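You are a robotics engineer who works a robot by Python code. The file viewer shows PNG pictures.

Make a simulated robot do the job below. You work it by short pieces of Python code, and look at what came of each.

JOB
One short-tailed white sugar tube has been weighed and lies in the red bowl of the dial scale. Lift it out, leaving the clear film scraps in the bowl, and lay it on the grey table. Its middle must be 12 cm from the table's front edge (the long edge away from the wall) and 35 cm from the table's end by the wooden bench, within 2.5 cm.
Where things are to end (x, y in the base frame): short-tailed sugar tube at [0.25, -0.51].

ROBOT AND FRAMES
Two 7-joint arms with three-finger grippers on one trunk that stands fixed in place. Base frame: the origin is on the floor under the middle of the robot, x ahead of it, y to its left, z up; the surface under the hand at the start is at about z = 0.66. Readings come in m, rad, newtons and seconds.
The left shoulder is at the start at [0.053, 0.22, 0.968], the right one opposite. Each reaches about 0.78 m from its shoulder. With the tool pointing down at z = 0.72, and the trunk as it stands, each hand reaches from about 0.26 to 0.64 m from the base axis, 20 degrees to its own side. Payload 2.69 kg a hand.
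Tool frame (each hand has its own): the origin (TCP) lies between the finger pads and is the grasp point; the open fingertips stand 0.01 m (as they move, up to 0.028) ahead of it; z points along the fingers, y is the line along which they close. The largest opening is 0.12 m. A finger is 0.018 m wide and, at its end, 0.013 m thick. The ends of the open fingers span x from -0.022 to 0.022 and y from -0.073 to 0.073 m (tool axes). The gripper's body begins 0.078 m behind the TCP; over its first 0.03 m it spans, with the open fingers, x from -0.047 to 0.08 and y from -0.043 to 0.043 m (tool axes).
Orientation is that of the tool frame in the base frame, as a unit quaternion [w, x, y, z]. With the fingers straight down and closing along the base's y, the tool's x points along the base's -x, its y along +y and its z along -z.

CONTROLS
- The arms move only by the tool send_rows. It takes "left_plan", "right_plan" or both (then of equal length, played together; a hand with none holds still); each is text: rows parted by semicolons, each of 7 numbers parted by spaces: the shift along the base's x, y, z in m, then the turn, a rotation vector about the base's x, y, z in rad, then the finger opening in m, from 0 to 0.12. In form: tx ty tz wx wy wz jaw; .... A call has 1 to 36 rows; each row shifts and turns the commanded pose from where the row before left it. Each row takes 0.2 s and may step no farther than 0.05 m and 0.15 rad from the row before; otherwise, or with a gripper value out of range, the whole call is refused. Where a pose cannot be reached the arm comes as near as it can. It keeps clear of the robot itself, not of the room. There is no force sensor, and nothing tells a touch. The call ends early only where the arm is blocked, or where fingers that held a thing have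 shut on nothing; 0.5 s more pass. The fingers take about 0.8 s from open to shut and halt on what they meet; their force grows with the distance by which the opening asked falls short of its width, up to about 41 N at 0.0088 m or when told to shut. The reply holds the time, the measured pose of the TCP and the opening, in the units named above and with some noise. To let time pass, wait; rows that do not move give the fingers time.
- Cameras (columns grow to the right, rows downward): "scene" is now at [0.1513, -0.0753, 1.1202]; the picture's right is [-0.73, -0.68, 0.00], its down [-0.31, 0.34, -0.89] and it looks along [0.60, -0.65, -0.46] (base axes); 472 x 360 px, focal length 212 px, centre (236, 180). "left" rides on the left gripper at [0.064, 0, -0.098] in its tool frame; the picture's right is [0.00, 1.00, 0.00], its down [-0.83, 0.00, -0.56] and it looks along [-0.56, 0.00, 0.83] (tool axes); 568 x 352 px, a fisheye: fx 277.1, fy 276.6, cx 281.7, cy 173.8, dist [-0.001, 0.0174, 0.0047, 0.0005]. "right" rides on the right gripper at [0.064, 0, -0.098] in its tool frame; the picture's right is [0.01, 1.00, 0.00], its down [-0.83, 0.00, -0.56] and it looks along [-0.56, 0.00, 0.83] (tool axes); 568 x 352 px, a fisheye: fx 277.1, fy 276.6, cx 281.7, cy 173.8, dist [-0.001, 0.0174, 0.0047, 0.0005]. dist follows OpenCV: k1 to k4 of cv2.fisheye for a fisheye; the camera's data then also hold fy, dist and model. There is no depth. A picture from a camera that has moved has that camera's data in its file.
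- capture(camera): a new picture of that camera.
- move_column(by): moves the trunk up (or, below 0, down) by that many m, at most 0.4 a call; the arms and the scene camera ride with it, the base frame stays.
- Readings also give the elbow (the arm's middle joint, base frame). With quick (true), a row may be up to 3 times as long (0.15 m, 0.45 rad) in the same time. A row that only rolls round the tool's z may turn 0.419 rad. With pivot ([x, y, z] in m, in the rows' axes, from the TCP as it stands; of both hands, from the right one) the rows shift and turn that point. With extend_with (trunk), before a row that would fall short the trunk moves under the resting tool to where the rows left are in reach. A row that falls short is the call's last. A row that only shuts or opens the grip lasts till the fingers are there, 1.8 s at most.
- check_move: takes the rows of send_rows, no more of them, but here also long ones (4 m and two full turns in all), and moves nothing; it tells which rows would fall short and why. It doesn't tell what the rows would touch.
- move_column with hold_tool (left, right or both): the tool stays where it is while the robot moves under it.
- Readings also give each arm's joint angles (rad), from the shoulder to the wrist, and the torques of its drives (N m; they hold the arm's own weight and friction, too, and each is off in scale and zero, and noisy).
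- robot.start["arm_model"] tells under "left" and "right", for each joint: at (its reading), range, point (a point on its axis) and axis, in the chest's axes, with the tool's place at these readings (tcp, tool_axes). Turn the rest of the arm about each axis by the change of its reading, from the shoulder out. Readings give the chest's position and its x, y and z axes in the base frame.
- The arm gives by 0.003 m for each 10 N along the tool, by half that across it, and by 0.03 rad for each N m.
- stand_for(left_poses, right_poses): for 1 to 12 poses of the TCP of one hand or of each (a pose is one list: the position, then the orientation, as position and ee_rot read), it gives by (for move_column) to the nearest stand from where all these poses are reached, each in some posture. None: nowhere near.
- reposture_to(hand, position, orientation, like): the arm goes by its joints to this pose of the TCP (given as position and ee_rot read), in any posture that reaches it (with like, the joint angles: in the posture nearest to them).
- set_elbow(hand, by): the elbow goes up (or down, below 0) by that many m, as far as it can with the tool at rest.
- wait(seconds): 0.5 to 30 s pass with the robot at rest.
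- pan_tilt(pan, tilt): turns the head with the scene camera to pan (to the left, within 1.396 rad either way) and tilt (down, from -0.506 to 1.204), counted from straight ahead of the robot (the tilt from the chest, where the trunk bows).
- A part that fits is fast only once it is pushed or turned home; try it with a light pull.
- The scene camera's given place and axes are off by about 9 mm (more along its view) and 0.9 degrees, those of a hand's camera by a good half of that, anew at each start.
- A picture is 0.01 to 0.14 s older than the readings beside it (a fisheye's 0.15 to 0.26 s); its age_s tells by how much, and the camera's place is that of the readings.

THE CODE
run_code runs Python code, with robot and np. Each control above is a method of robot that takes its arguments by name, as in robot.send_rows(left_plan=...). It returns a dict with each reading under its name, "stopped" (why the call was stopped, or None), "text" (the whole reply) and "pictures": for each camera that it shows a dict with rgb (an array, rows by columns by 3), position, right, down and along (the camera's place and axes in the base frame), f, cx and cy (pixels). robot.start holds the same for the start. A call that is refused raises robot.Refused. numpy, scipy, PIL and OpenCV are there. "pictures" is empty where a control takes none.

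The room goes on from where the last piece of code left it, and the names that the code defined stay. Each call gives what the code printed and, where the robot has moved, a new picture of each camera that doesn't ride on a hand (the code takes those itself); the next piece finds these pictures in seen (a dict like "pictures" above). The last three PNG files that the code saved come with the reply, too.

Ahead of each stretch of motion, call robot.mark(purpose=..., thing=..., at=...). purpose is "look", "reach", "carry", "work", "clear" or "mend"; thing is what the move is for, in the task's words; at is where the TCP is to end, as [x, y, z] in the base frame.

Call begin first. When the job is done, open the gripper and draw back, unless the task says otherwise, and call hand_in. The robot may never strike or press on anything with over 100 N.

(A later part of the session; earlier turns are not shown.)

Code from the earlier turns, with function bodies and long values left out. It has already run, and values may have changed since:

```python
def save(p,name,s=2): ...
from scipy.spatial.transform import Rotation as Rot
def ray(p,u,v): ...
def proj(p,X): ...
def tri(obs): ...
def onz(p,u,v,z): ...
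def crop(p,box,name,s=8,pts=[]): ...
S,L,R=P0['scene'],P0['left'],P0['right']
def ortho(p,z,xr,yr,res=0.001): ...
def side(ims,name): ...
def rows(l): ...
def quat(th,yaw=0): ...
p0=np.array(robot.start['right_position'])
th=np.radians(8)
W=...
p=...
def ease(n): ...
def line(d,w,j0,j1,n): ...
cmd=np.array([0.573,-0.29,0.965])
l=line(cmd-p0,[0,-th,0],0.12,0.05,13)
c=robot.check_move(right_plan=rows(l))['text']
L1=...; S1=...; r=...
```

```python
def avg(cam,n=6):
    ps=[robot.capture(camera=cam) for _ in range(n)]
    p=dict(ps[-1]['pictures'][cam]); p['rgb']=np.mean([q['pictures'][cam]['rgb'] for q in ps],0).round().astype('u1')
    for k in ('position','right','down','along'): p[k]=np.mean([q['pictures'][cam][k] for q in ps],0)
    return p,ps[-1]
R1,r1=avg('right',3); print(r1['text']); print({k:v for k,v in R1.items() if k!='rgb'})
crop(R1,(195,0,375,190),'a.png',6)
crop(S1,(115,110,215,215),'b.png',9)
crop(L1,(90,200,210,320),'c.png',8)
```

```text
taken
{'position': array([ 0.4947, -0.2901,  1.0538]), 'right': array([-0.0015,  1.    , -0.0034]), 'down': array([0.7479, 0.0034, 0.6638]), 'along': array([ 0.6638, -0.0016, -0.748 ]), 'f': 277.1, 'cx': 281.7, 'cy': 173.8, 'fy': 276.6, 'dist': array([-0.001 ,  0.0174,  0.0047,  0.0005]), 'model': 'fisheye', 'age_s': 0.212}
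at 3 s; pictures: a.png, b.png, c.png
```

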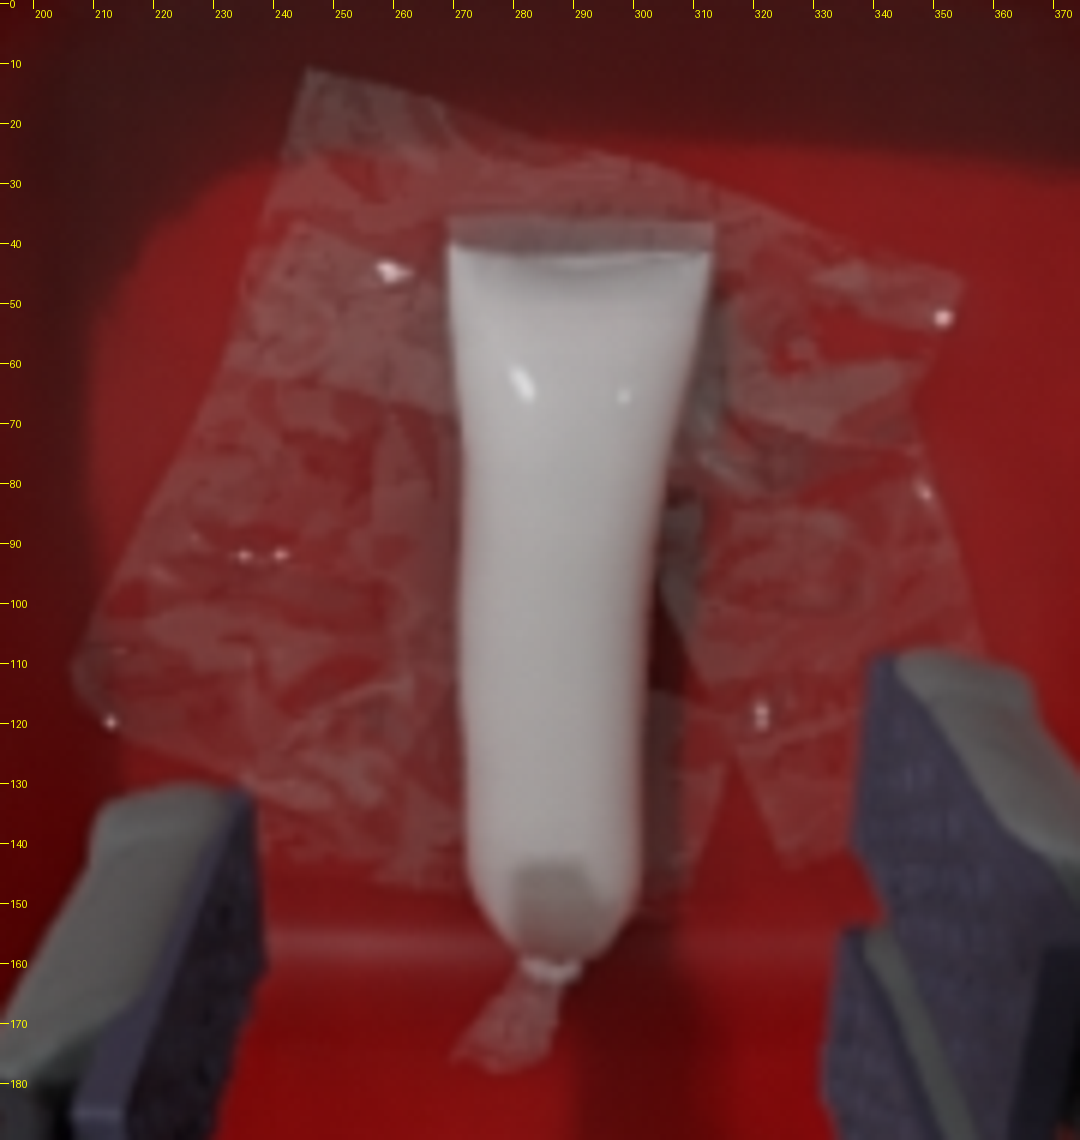

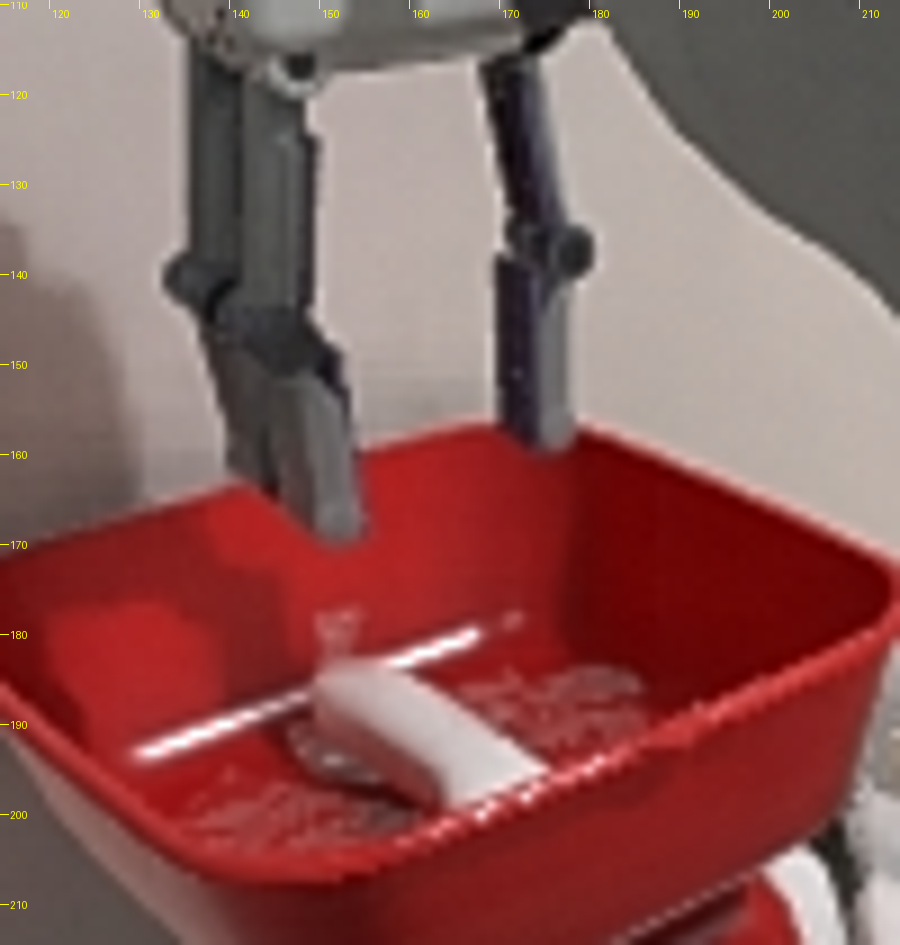

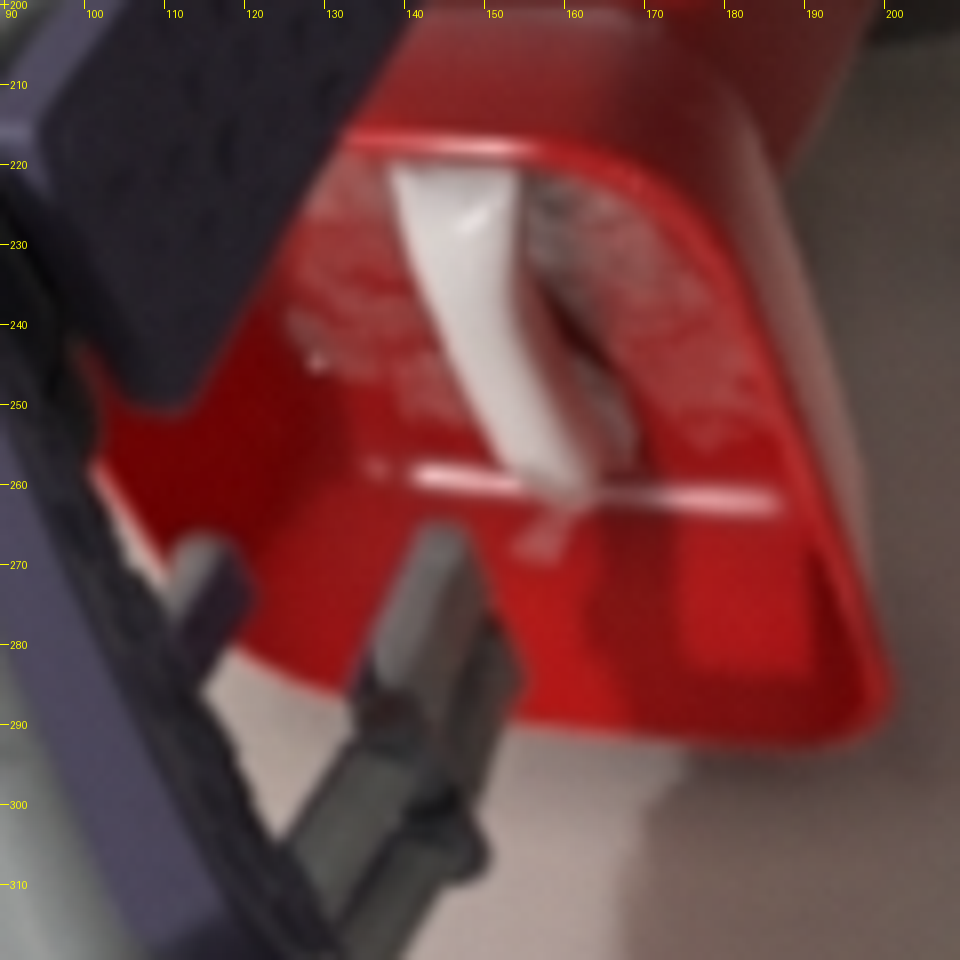

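```python
from scipy.optimize import least_squares
def toolpose(r):
    q=r['right_ee_rot']; return np.array(r['right_position']),Rot.from_quat([q[1],q[2],q[3],q[0]]).as_matrix()
T1,M1=toolpose(r)
print('cam in tool',M1.T@(R1['position']-T1))
for (u,v,y) in [(236.5,131.5,-.0255),(239,160,-.0255),(340,109,.0255),(336.5,139,.0255),(334,155,.0255),(331.5,181,.0255)]:
    o,d=ray(R1,u,v); o=M1.T@(o-T1); d=M1.T@d
    print([(o+d*(z-o[2])/d[2]).round(4) for z in (0.02,0.028)])
print('neck',tri([(R,354,276),(R1,286,161)]))
print('tail',tri([(R,348,283),(R1,270,176)]))
print('seam',tri([(L1,138,220.5),(R1,269.5,40.5)]),tri([(L1,154.3,221),(R1,313,42)]))
print('film',tri([(R,320,258),(R1,206.5,112)]),tri([(R,372,265),(R1,325,143)]),tri([(R,391.5,258),(R1,362,125)]))
crop(R1,(0,0,160,160),'a.png',6)
crop(R,(160,150,310,280),'b.png',7)
crop(R1,(410,0,568,170),'c.png',6)
```

```text
cam in tool [ 0.0642909  -0.00102141 -0.09953761]
[array([ 0.0086, -0.0223,  0.02  ]), array([ 0.0049, -0.0237,  0.028 ])]
[array([-0.0073, -0.0223,  0.02  ]), array([-0.0121, -0.0237,  0.028 ])]
[array([0.0205, 0.0262, 0.02  ]), array([0.0175, 0.028 , 0.028 ])]
[array([0.0048, 0.026 , 0.02  ]), array([0.0008, 0.0278, 0.028 ])]
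[array([-0.0042,  0.0256,  0.02  ]), array([-0.0088,  0.0274,  0.028 ])]
[array([-0.0203,  0.026 ,  0.02  ]), array([-0.0259,  0.0278,  0.028 ])]
neck (array([ 0.6594, -0.2868,  0.8504]), [array([ 0.2, -0.1]), array([-0.3,  0.3])])
tail (array([ 0.6658, -0.3007,  0.863 ]), [array([-0.3,  0.4]), array([ 0.7, -0.8])])
seam (array([ 0.5406, -0.3028,  0.8548]), [array([2. , 1.8]), array([-4.8, -4.8])]) (array([ 0.5425, -0.2709,  0.8517]), [array([1.6, 1.7]), array([-3.7, -4.4])])
film (array([ 0.6112, -0.3582,  0.84  ]), [array([ 0.2, -0.2]), array([-0.3,  0.3])]) (array([ 0.65  , -0.2483,  0.8331]), [array([ 0., -0.]), array([-0.1,  0. ])]) (array([ 0.6243, -0.2158,  0.8389]), [array([-0.3,  0.1]), array([ 0.5, -0.2])])
at 3 s; pictures: a.png, b.png, c.png
```

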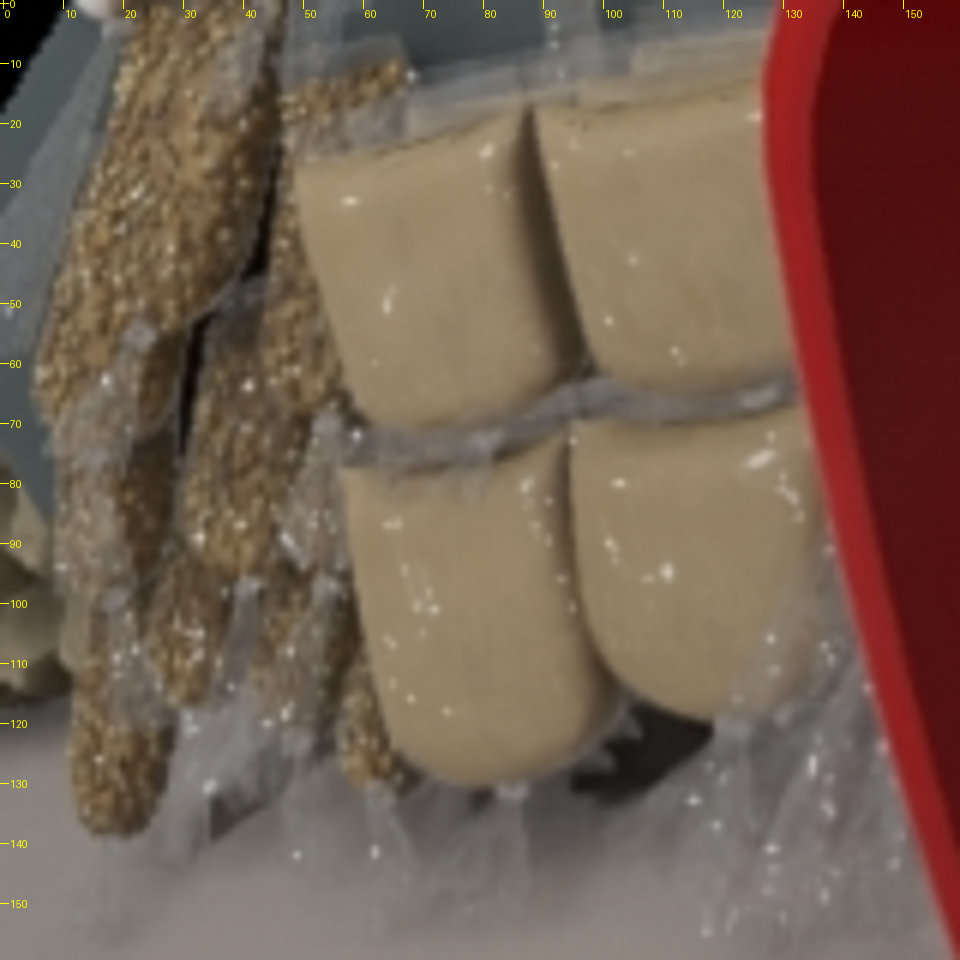

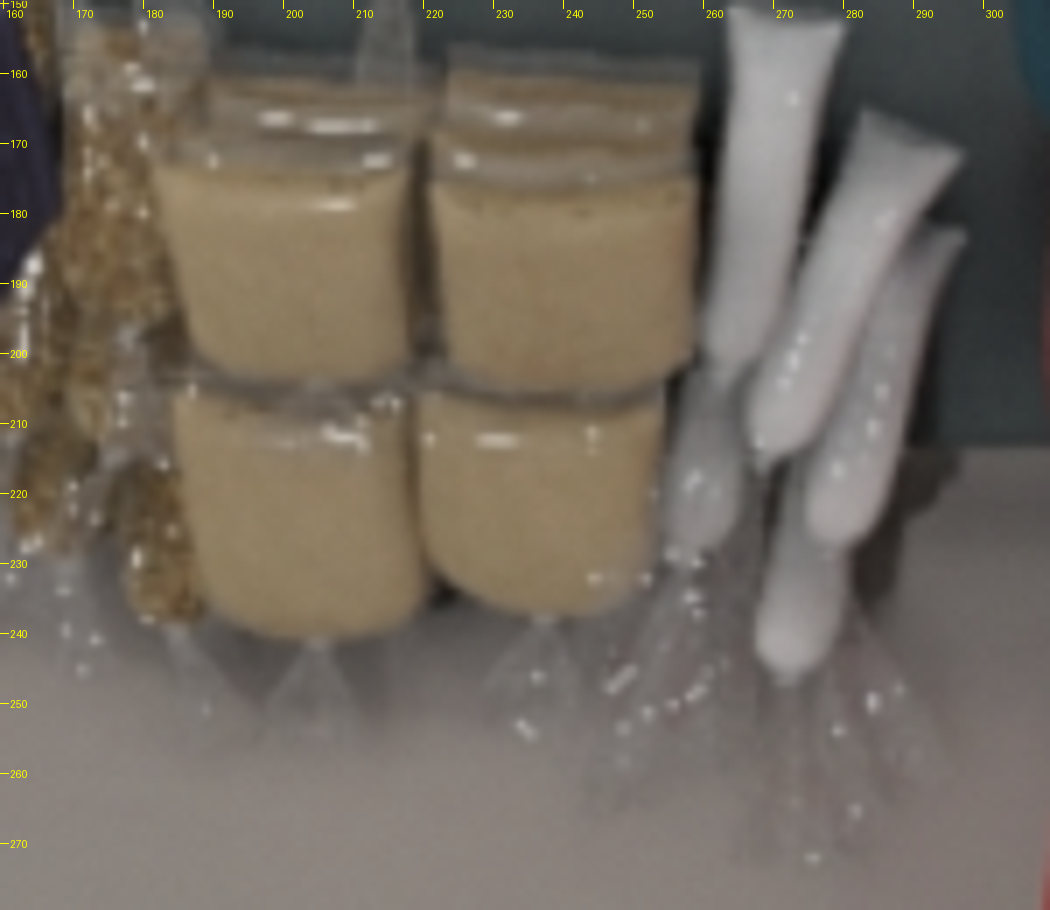

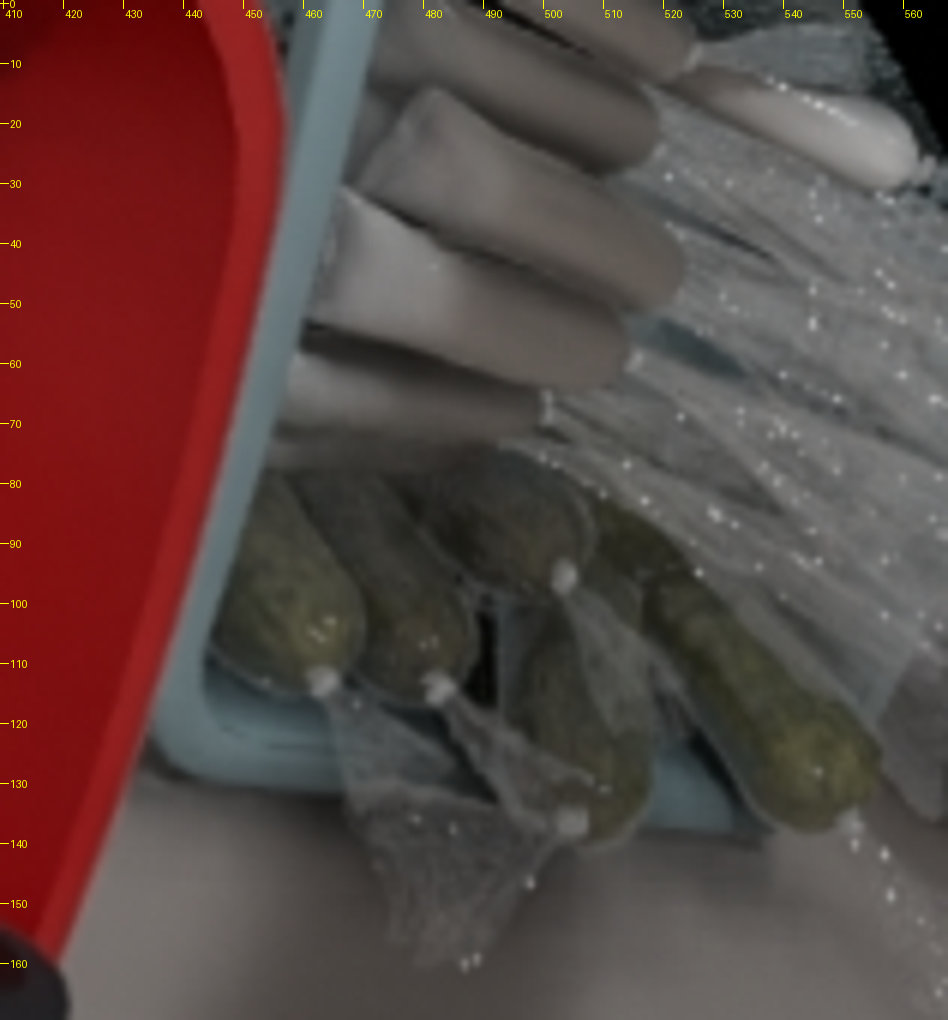

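```python
crop(L1,(270,125,420,260),'a.png',7)
crop(L,(40,40,220,225),'b.png',6)
crop(R,(300,35,450,210),'c.png',6)
```

```text
at 3 s; pictures: a.png, b.png, c.png
```

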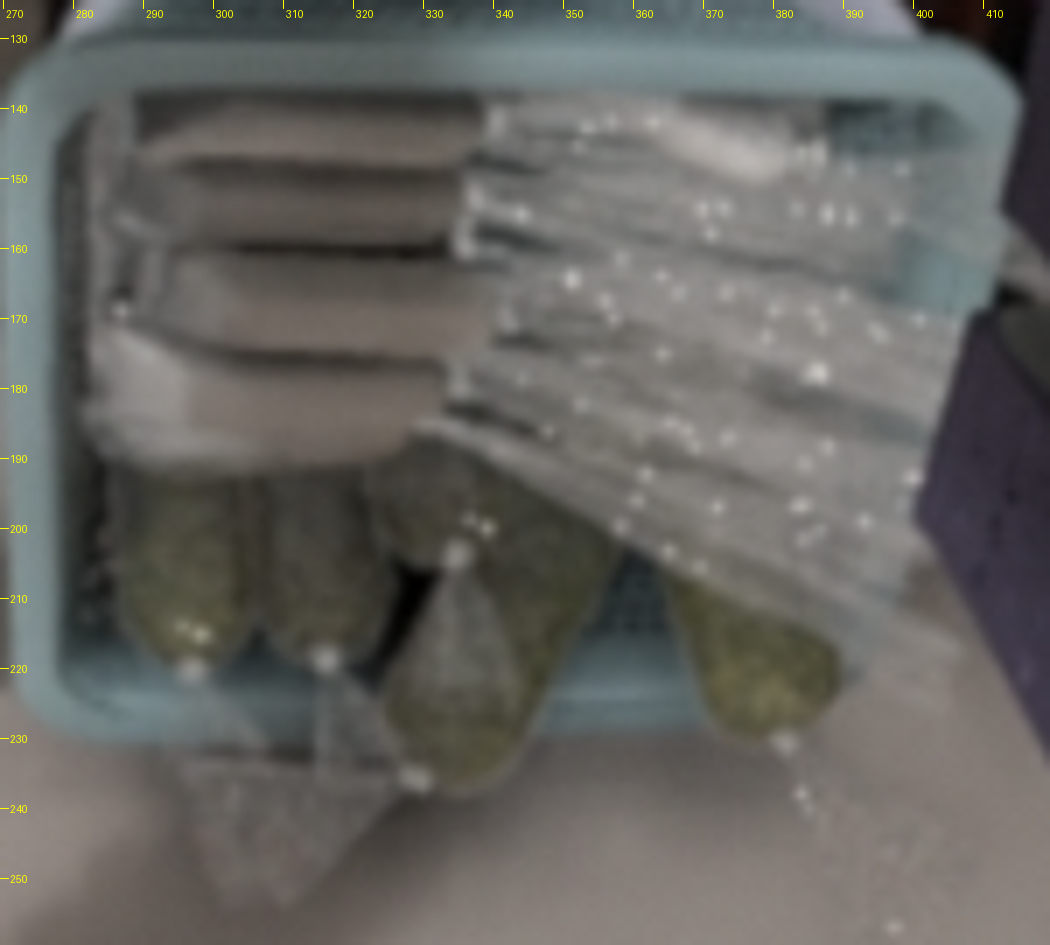

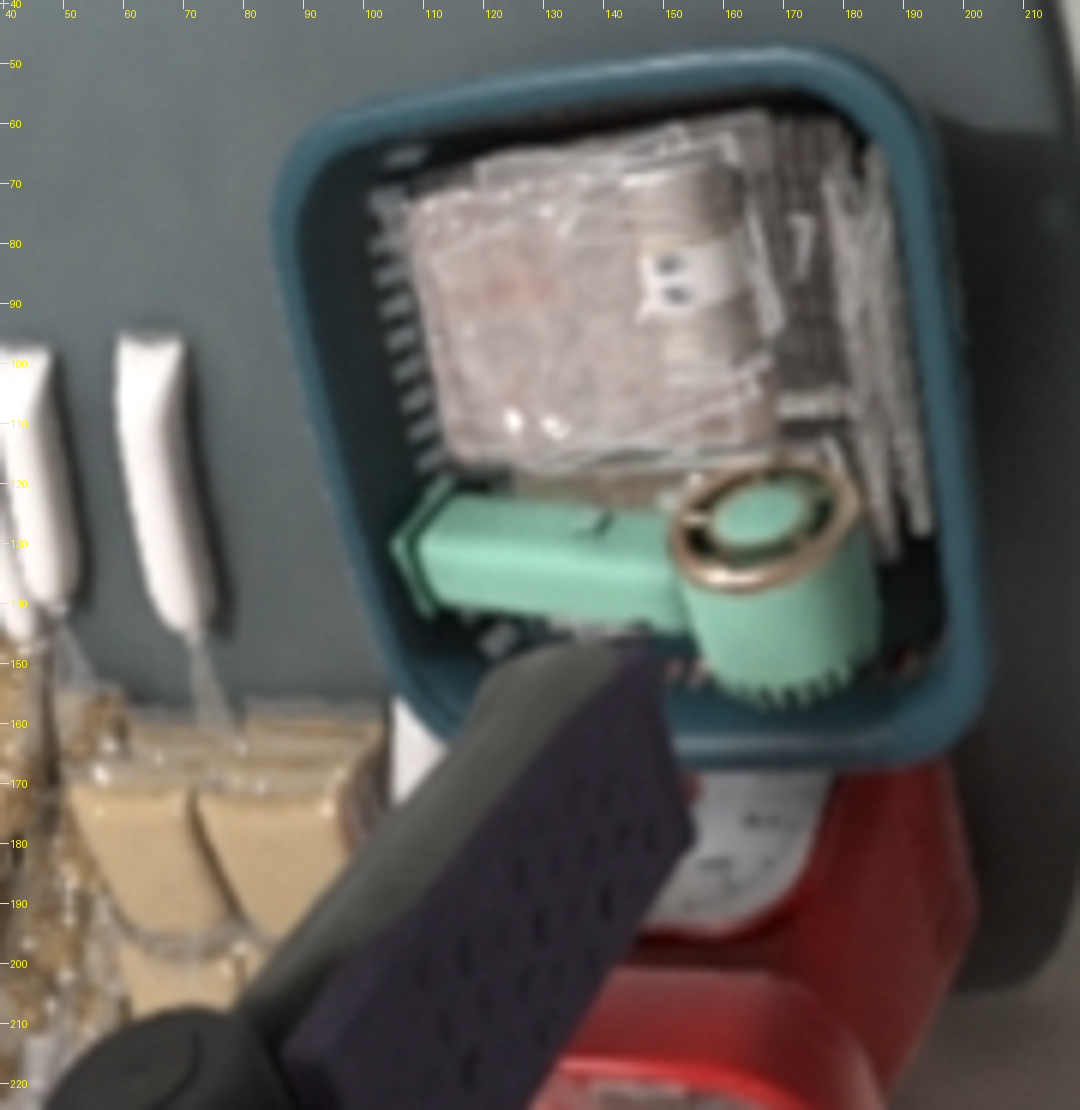

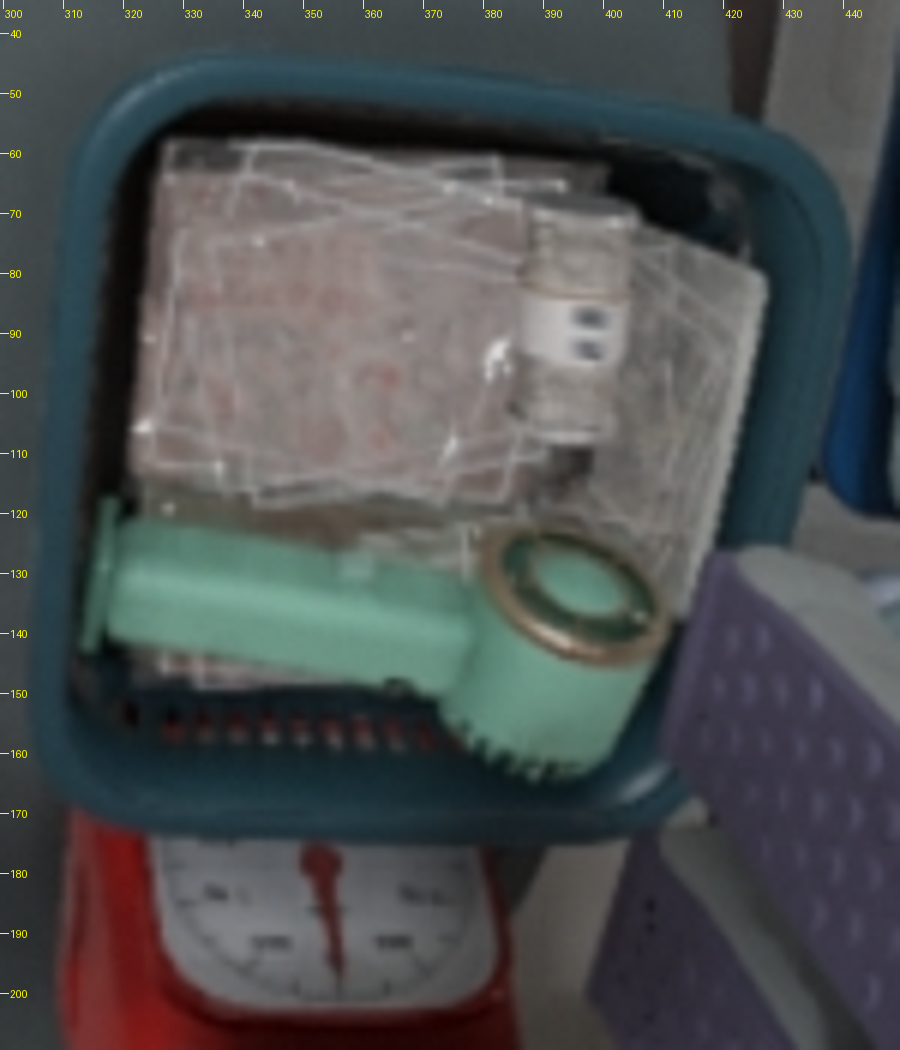

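```python
crop(S,(150,210,300,360),'a.png',7)
crop(S,(0,255,110,360),'b.png',7)
```

```text
at 3 s; pictures: a.png, b.png
```

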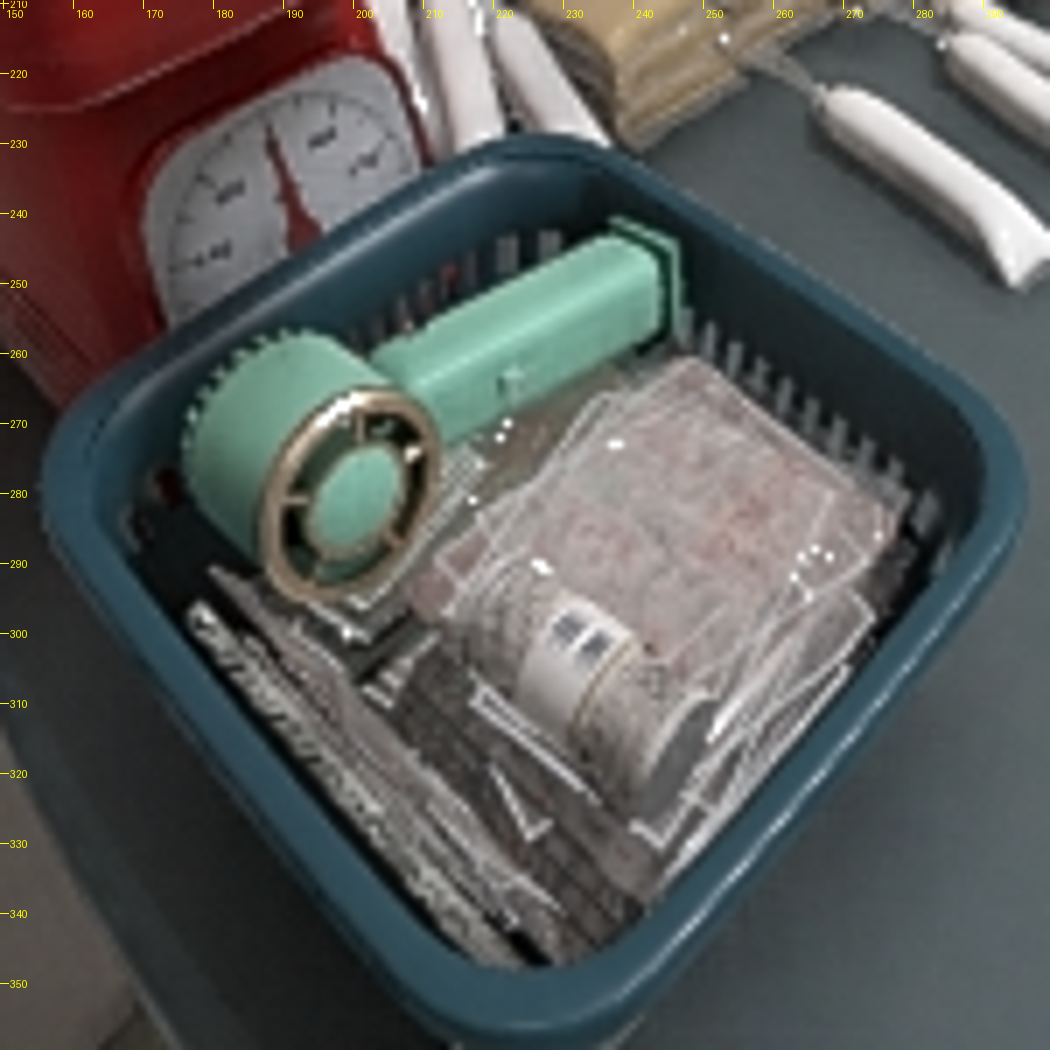

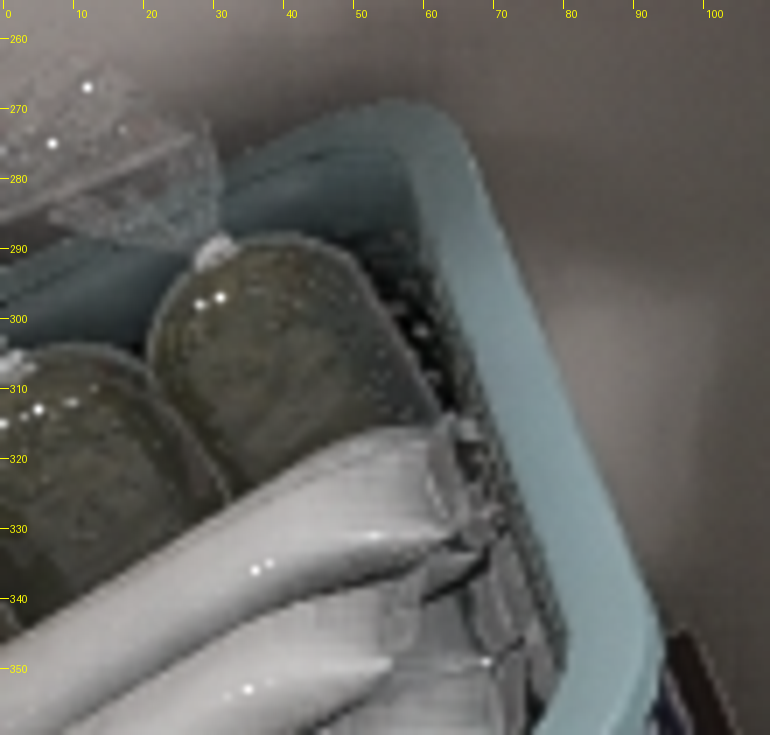

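```python
cams={'S':(S,'s'),'L':(L,'l'),'R':(R,'r'),'R1':(R1,'r')}
OBS=dict(
 a=[('S',294.5,250.5),('L',69.8,96),('R',230,81)],
 b=[('S',301.5,245),('L',59.5,95.5),('R',213,79)],
 c=[('S',266.5,223.5),('L',71.5,145.5),('R',215.7,144)],
 d=[('S',309,238),('L',47.8,97.7),('R',190.5,79.5)],
 e=[('S',321,220.5),('L',22.5,106),('R',140.3,88.3)],
 f=[('S',294,204.5),('L',30.5,147),('R',141,141)],
 lab1=[('S',234.6,301.7),('L',151,83.5),('R',397.7,87.3)],
 lab2=[('S',230.5,298.8),('L',152.3,88.6),('R',397.5,92.6)],
 fan=[('S',200.3,280.5),('L',167,125.4),('R',396,131.3)],
 n1=[('S',182.4,236.7),('L',158.6,183.6),('R',365,191.5)],
 n2=[('S',195.6,229),('R',344.5,191.5)],
 k1=[('S',30.2,290.4),('L',297,220),('R1',463,113)],
 k2=[('S',1,306),('L',316.1,218.8),('R1',482.6,114)],
 k3=[('L',334.7,203.8),('R1',503.4,95.5)],
 k4=[('L',329,235.7),('R1',504.6,136.2)],
 k5=[('L',381.7,230.4),('R1',551,136.3)],
 k6=[('L',335,179),('R1',515,59)],
 p1=[('R',204.7,241.4),('R1',84.7,131.3)],
 p2=[('R',237.2,238.2),('R1',121.3,120.3)],
 p3=[('R',184.8,239.3),('R1',62.5,131)],
 p4=[('R',181.7,173.7),('R1',48.7,27.3),('L',51,171)],
 neck=[('R',354,276),('R1',286,161),('L',160.3,263),('S',151.3,183.7)],
 tail=[('R',348,283),('R1',270,176),('L',153.6,268.3),('S',154.5,177.5)],
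 s1=[('L',138,220.5),('R1',269.5,40.5)],
 s2=[('L',154.3,221),('R1',313,42)],
 f1=[('R',320,258),('R1',206.5,112)],
 f2=[('R',372,265),('R1',325,143),('L',177.5,255.5)],
)
# fingertip pad corners: tool-frame points with unknown reach
TIP=[(236.5,131.5,.008,-1),(239,160,-.008,-1),(340,109,.0205,1),(336.5,139,.0045,1),(334,155,-.0045,1),(331.5,181,-.0205,1)]
def adj(p,x):
    B=np.stack([p['right'],p['down'],p['along']],1); B2=B@Rot.from_rotvec(x[3:]).as_matrix()
    q=dict(p); q['position']=p['position']+B@x[:3]; q['right'],q['down'],q['along']=B2.T; return q
def BA():
    names=list(OBS); X0=np.array([tri([(cams[c][0],u,v) for c,u,v in OBS[n]])[0] for n in names])
    cn=list(cams); nc=len(cn)
    def unpack(x):
        off={'s':x[:6],'l':x[6:12],'r':x[12:18]}; ex=x[20:20+6*nc].reshape(-1,6)
        C={c:adj(cams[c][0],off[cams[c][1]]+ex[i]) for i,c in enumerate(cn)}
        return off,ex,C,x[20+6*nc:].reshape(-1,3)
    def res(x):
        off,ex,C,X=unpack(x); o=[]
        for n,P in zip(names,X):
            for c,u,v in OBS[n]: o+=list((proj(C[c],P)-[u,v])/0.5)
        for u,v,tx,s in TIP: o+=list((proj(C['R1'],T1+M1@[tx,s*x[19],x[18]])-[u,v])/2.0)
        o+=list(off['s']/[.005,.005,.009,.01,.01,.01])+list(off['l']/[.003,.003,.005,.006,.006,.006])+list(off['r']/[.003,.003,.005,.006,.006,.006])
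        o+=list((ex/[.0004,.0004,.0004,.0015,.0015,.0015]).ravel())+[(x[18]-.024)/.003,(x[19]-.0255)/.0007]
        return np.array(o)
    sol=least_squares(res,np.r_[np.zeros(18),.024,.0255,np.zeros(6*nc),X0.ravel()],x_scale=.001,loss='soft_l1')
    off,ex,C,X=unpack(sol.x); sd=np.sqrt(np.diag(np.linalg.inv(sol.jac.T@sol.jac)))
    print('cost',sol.cost,'max',abs(sol.fun).max()); print({k:v.round(4) for k,v in off.items()},sol.x[18:20],sd[18:20])
    for n,P,s in zip(names,X,sd[20+6*nc:].reshape(-1,3)): print(n,P.round(4),s.round(4))
    return off,C,dict(zip(names,X))
off,C,PT=BA()
```

```text
cost 16.508438748792468 max 1.9798971243923233
{'s': array([-0.0013,  0.001 ,  0.0083,  0.0082, -0.0016, -0.0074]), 'l': array([ 0.0034,  0.0006,  0.0037, -0.0006,  0.009 ,  0.0052]), 'r': array([-0.0021, -0.0006, -0.0038,  0.0004,  0.0013, -0.0021])} [0.02305347 0.02535903] [0.00253998 0.0005518 ]
a [ 0.3428 -0.5269  0.6592] [0.0023 0.0023 0.0049]
b [ 0.337  -0.5583  0.6615] [0.0023 0.0025 0.0051]
c [ 0.4685 -0.564   0.6695] [0.0029 0.0026 0.0055]
d [ 0.3359 -0.6028  0.6601] [0.0024 0.0028 0.0054]
e [ 0.3449 -0.7129  0.6602] [0.0027 0.004  0.0063]
f [ 0.4619 -0.7359  0.6654] [0.0037 0.0046 0.0069]
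lab1 [ 0.3184 -0.2507  0.7576] [0.0019 0.0018 0.0037]
lab2 [ 0.3273 -0.2497  0.7578] [0.0019 0.0017 0.0037]
fan [ 0.3975 -0.2372  0.7542] [0.0021 0.0016 0.0038]
n1 [ 0.5139 -0.2771  0.768 ] [0.0024 0.0014 0.0039]
n2 [ 0.5144 -0.316   0.7668] [0.0026 0.0014 0.0041]
k1 [6.665e-01 5.000e-04 7.079e-01] [0.003  0.0022 0.0045]
k2 [0.6644 0.0442 0.7073] [0.0031 0.0024 0.0046]
k3 [0.6293 0.0881 0.6945] [0.0031 0.0029 0.0049]
k4 [0.6778 0.0717 0.7504] [0.0032 0.0027 0.0044]
k5 [0.6662 0.1966 0.7525] [0.0035 0.0036 0.0049]
k6 [0.5603 0.0816 0.6956] [0.0029 0.0029 0.0049]
p1 [ 0.6828 -0.6056  0.7412] [0.003  0.0024 0.0046]
p2 [ 0.6701 -0.5282  0.7385] [0.0029 0.002  0.0044]
p3 [ 0.677  -0.6528  0.7438] [0.0031 0.0026 0.0047]
p4 [ 0.5137 -0.6319  0.7136] [0.0025 0.0022 0.0044]
neck [ 0.6556 -0.2882  0.8535] [0.0026 0.0008 0.0037]
tail [ 0.664  -0.3029  0.8646] [0.003  0.0009 0.0039]
s1 [ 0.5444 -0.3021  0.8441] [0.0019 0.0008 0.0037]
s2 [ 0.5457 -0.2687  0.8419] [0.0019 0.0008 0.0035]
f1 [ 0.6077 -0.3595  0.8432] [0.0023 0.0011 0.0039]
f2 [ 0.6454 -0.2504  0.8375] [0.0025 0.0009 0.0038]
at 3 s; pictures: none, as the robot has not moved
```

```python
T0,M0=toolpose(robot.start)
def tipfit(p,T,M,obs):
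    f=lambda x: np.concatenate([proj(p,T+M@[tx+x[2],s*x[1]+x[3],x[0]])-[u,v] for u,v,tx,s in obs]+[[x[2]/0.0001]])
    s=least_squares(f,[.02,.04,0,0],x_scale=.001); return s.x.round(4),s.fun.round(1)
print(tipfit(C['R'],T0,M0,[(161.5,149,.008,-1),(168.5,177,-.008,-1),(418.5,126.5,.0205,1),(409.5,161,.0045,1),(405,173,-.0045,1),(397.5,202,-.0205,1)]))
print(tipfit(C['R1'],T1,M1,TIP))
for v,u0,u1 in [(80,271.8,305),(100,271,302.5),(120,271.5,301.5),(140,272.3,301)]:
    a,b=onz(C['R1'],u0,v,0.852),onz(C['R1'],u1,v,0.852); print((a+b)/2,b[1]-a[1])
for deg in (3,4,5,6):
    d=np.radians(8-deg)
    W=[[0.594,-0.2875,0.905],[0.598,-0.2875,0.873],[0.59,-0.2875,0.92],[0.565,-0.30,0.965],[0.42,-0.43,0.96],[0.25,-0.51,0.78],[0.25,-0.51,0.69],[0.24,-0.51,0.82]]
    l=[];p=cmd
    for i,w in enumerate(W):
        l.append(list(np.array(w)-p)+[0,d if i==0 else 0,0,0.05]); p=np.array(w)
    print(deg,robot.check_move(right_plan=rows(l))['text'])
```

```text
(array([0.0062, 0.0593, 0.    , 0.0016]), array([ 0.1,  1.3, -0.1,  1.2, -1.1,  2.3,  0.2, -2.3,  0.4,  1.1,  0.4,
       -2.9,  0.3]))
(array([0.0228, 0.0253, 0.    , 0.    ]), array([ 0.1,  1. , -0.1, -0.2, -0.5,  1.2, -0.1,  0.4,  0.6, -0.3, -0. ,
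       -1.5,  0.2]))
[ 0.57465 -0.28745  0.852  ] 0.02589999999999998
[ 0.59245 -0.2885   0.852  ] 0.02560000000000001
[ 0.6115  -0.28845  0.852  ] 0.025500000000000023
[ 0.6323 -0.288   0.852 ] 0.02560000000000001
3 every row is in reach
4 every row is in reach
5 every row is in reach
6 every row is in reach
at 3 s; pictures: scene
```

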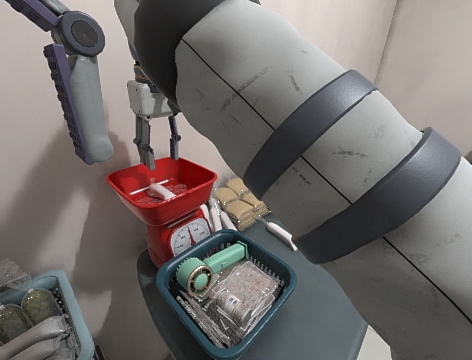

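```python
tgt=np.array([0.596,-0.2885,0.902])
robot.mark(purpose='reach',thing='short-tailed sugar tube',at=[0.599,-0.288,0.871])
r2=robot.send_rows(right_plan=rows(line(tgt-cmd,[0,np.radians(4),0],0.05,0.042,6))); cmd=tgt; print(r2['text'])
R2,_=avg('right',3); L2,_=avg('left',3); S2,_=avg('scene',3)
crop(R2,(170,0,400,190),'a.png',6); crop(S2,(115,120,215,215),'b.png',8); crop(L2,(90,200,210,320),'c.png',7)
```

```text
time: 4.6
left_position: [0.278, -0.0421, 1.0869]
left_ee_rot: [0.0, 0.001, 1.0, -0.001]
left_gripper_width: 0.1197
left_joint angles: [2.962, 0.035, 1.67, 1.272, -0.686, -1.892, 1.44]
left_joint torques: [8.28, 4.32, 4.6, -3.76, -0.02, -0.07, 0.06]
left_elbow: [0.2314, 0.1994, 1.2018]
right_position: [0.5959, -0.2881, 0.9015]
right_ee_rot: [0.034, 0.002, 0.999, 0.0]
right_gripper_width: 0.044
right_joint angles: [2.512, -0.077, -0.826, 0.565, 0.773, -1.576, -0.333]
right_joint torques: [16.08, 0.12, -2.09, -4.67, -0.1, 0.21, 0.07]
right_elbow: [0.3202, -0.2166, 1.0831]
right joints allow a turn about the tool's z of: [3.316, -2.793]
trunk travel left (down, up): [-0.339, 0.099]
chest position: [0.0368, -0.0003, 0.9753]
chest axes: [[0.8907, 0.0, -0.4545], [0.0, 1.0, 0.0], [0.4545, 0.0, 0.8907]]
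head pan, tilt: [-0.822, 0.476]
at 5 s; pictures: scene, a.png, b.png, c.png
```

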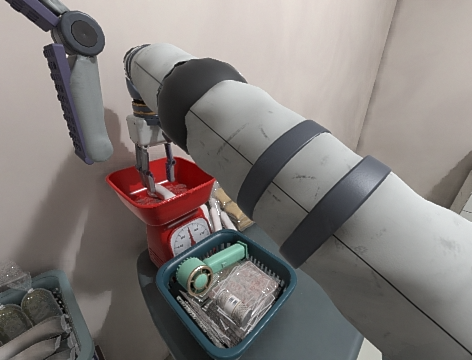

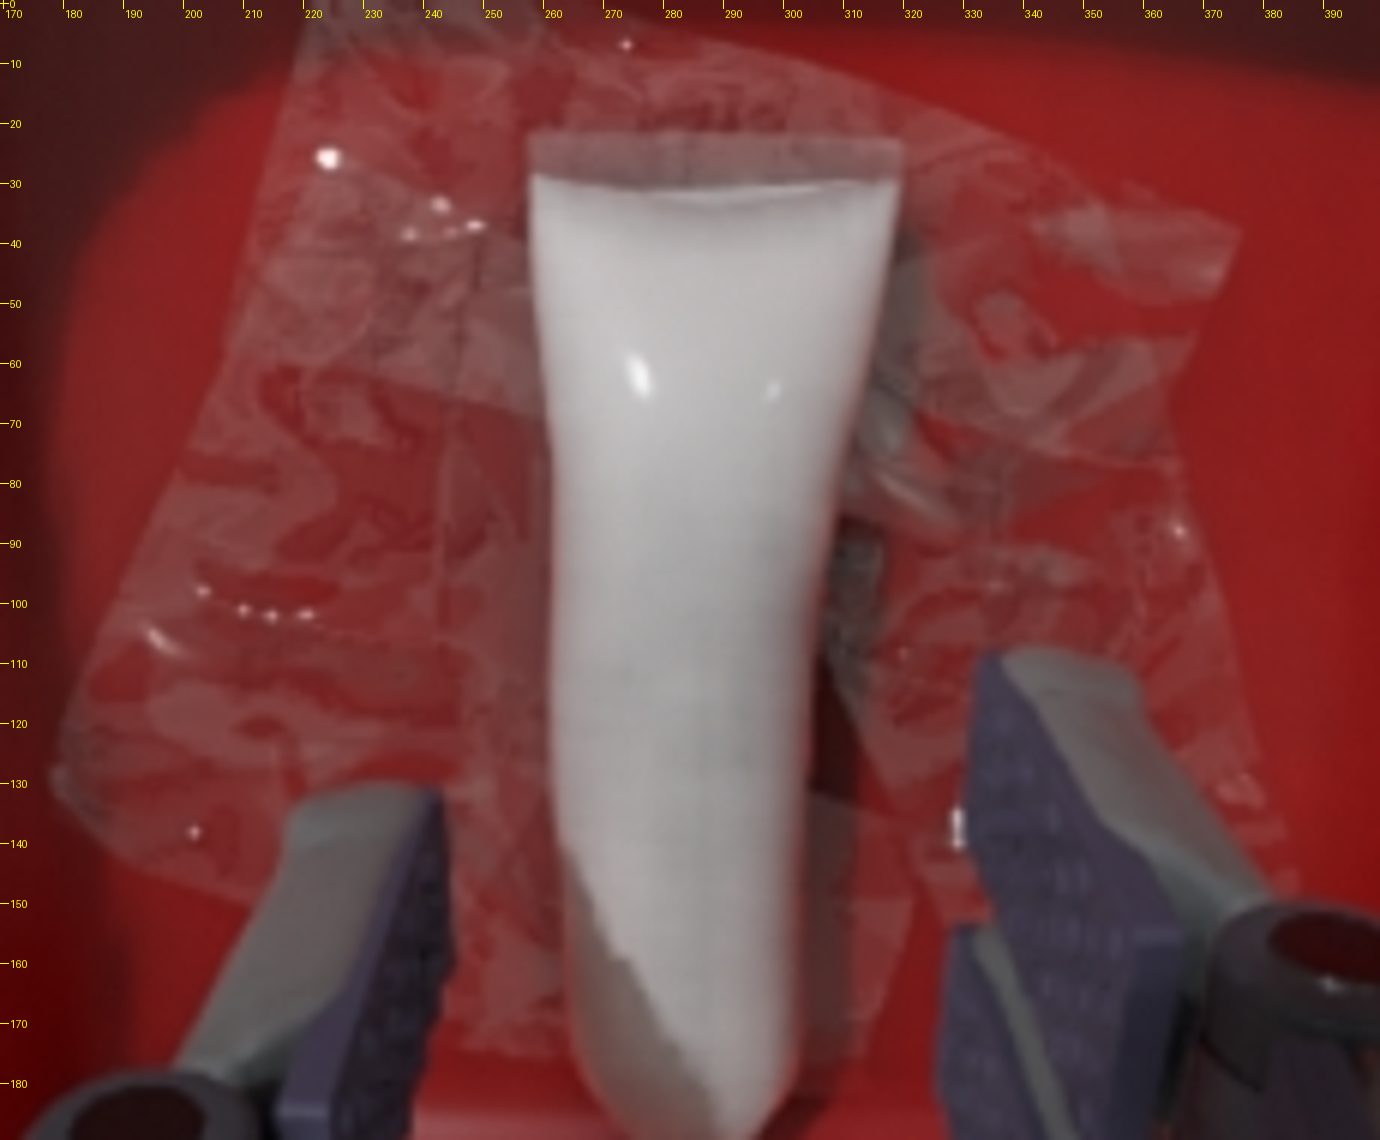

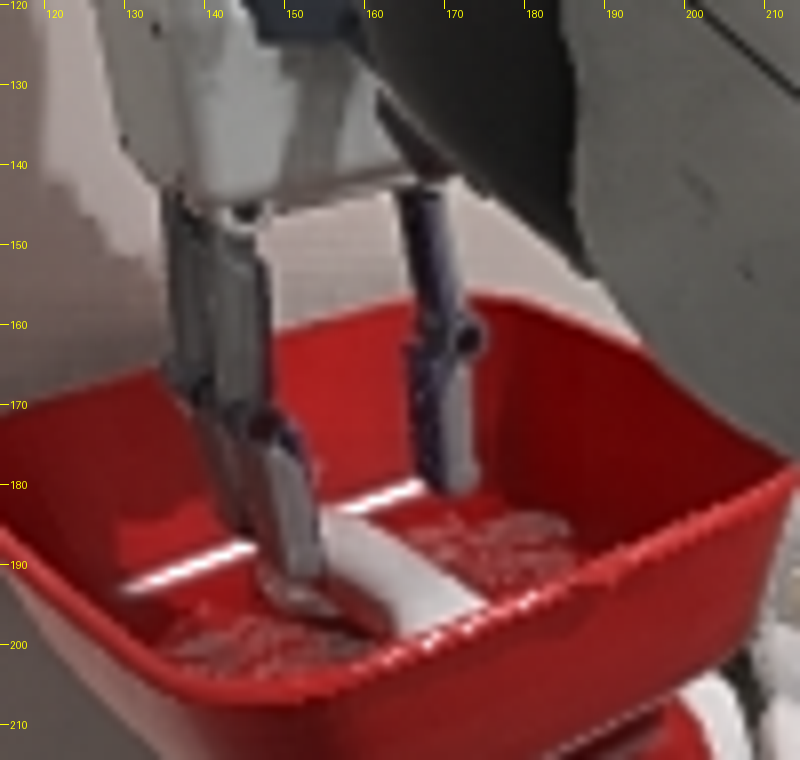

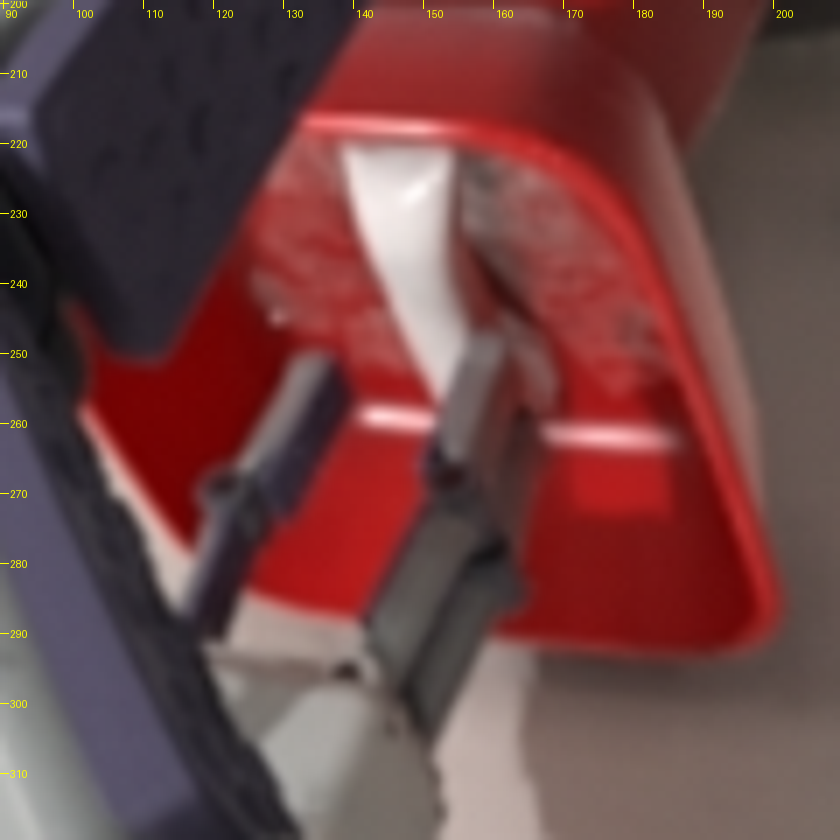

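```python
T2,M2=toolpose(r2)
cams['R2']=(R2,'r')
OBS['s1'].append(('R2',258,29)); OBS['s2'].append(('R2',319.3,30.3))
OBS['s3']=[('R1',269.3,35.3),('R2',257.6,21.7)]; OBS['s4']=[('R1',313.5,36.5),('R2',320,23)]
OBS['f1'].append(('R2',177.8,130))
OBS['f3']=[('R1',355.5,46.3),('R2',376.6,38)]
OBS['f4']=[('R1',309,148.5),('R2',313.3,175.3)]
OBS['f5']=[('R1',256.5,145.8),('R2',246,173.6)]
OBS['f6']=[('R1',311,83.5),('R2',316.3,90)]
off,C,PT=BA()
def tips(T,M,h,z): return [T+M@[x,y,z] for x,y in [(.009,-h),(-.009,-h),(.009,-h-.013),(.022,h),(.022,h+.013),(.004,h+.013),(-.004,h+.013),(-.022,h+.013)]]
def withimg(c,p): q=dict(c); q['rgb']=p['rgb']; return q
tp=tips(T2,M2,.0215,.024)
crop(withimg(C['S'],S2),(125,150,195,210),'b.png',12,tp); crop(withimg(C['L'],L2),(115,210,190,285),'c.png',12,tp)
crop(C['R2'],(200,90,380,240),'a.png',6,tp)
for v,u0,u1 in [(80,261.7,310),(100,261.5,306.3),(120,261.5,304.5),(140,262.5,303.5),(170,265,303)]:
    a,b=onz(C['R2'],u0,v,0.852),onz(C['R2'],u1,v,0.852); print((a+b)/2,b[1]-a[1])
```

```text
cost 23.44705623165632 max 1.8932568726021661
{'s': array([-0.0013,  0.0005,  0.0078,  0.0085, -0.0003, -0.009 ]), 'l': array([0.0034, 0.0006, 0.0033, 0.0006, 0.0073, 0.0045]), 'r': array([-0.0022,  0.001 , -0.0049,  0.0043,  0.0016, -0.0022])} [0.02314373 0.02553159] [0.002571   0.00054937]
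a [ 0.3414 -0.5267  0.6613] [0.0024 0.0023 0.0047]
b [ 0.3356 -0.5581  0.6636] [0.0024 0.0024 0.0049]
c [ 0.4668 -0.5635  0.6717] [0.003  0.0025 0.0054]
d [ 0.3346 -0.6025  0.6624] [0.0025 0.0028 0.0052]
e [ 0.3434 -0.7122  0.6627] [0.0028 0.004  0.0061]
f [ 0.4599 -0.7347  0.6681] [0.0037 0.0046 0.0067]
lab1 [ 0.3173 -0.2508  0.7593] [0.002  0.0017 0.0036]
lab2 [ 0.3261 -0.2498  0.7595] [0.002  0.0017 0.0036]
fan [ 0.3962 -0.2374  0.7558] [0.0021 0.0016 0.0037]
n1 [ 0.5124 -0.2772  0.7693] [0.0024 0.0013 0.0038]
n2 [ 0.5129 -0.316   0.7682] [0.0026 0.0014 0.004 ]
k1 [ 6.633e-01 -7.000e-04  7.099e-01] [0.0031 0.002  0.0044]
k2 [0.661  0.0428 0.7094] [0.0032 0.0023 0.0046]
k3 [0.6259 0.0864 0.6969] [0.0032 0.0028 0.0048]
k4 [0.6746 0.0703 0.7522] [0.0032 0.0026 0.0044]
k5 [0.6628 0.1944 0.7545] [0.0035 0.0036 0.0048]
k6 [0.5573 0.08   0.6983] [0.003  0.0028 0.0049]
p1 [ 0.6811 -0.6051  0.7421] [0.0031 0.0024 0.0044]
p2 [ 0.6682 -0.5277  0.7394] [0.0029 0.002  0.0043]
p3 [ 0.6753 -0.6521  0.7446] [0.0032 0.0026 0.0045]
p4 [ 0.512  -0.6313  0.7156] [0.0026 0.0022 0.0042]
neck [ 0.6539 -0.2882  0.8545] [0.0026 0.0008 0.0037]
tail [ 0.6623 -0.3029  0.8655] [0.0029 0.0008 0.0039]
s1 [ 0.5432 -0.3024  0.8449] [0.0019 0.0007 0.0035]
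s2 [ 0.5439 -0.2689  0.8433] [0.0019 0.0007 0.0034]
f1 [ 0.607  -0.3595  0.8428] [0.0022 0.0011 0.0037]
f2 [ 0.6436 -0.2504  0.8385] [0.0025 0.0009 0.0038]
s3 [ 0.5391 -0.3025  0.8448] [0.002  0.0008 0.0055]
s4 [ 0.5394 -0.2689  0.8448] [0.002  0.0009 0.0056]
f3 [ 0.546  -0.2346  0.8411] [0.0021 0.0018 0.0059]
f4 [ 0.6742 -0.2609  0.8054] [0.0159 0.0031 0.021 ]
f5 [ 0.663  -0.319   0.8174] [0.0107 0.0021 0.0144]
f6 [ 0.581  -0.2683  0.8408] [0.0049 0.0016 0.0122]
[ 0.57115 -0.2871   0.852  ] 0.02679999999999999
[ 0.5834  -0.28815  0.852  ] 0.0257
[ 0.59635 -0.2885   0.852  ] 0.02560000000000001
[ 0.61025 -0.28845  0.852  ] 0.025500000000000023
[ 0.63355 -0.28755  0.852  ] 0.025500000000000023
at 5 s; pictures: b.png, c.png, a.png
```

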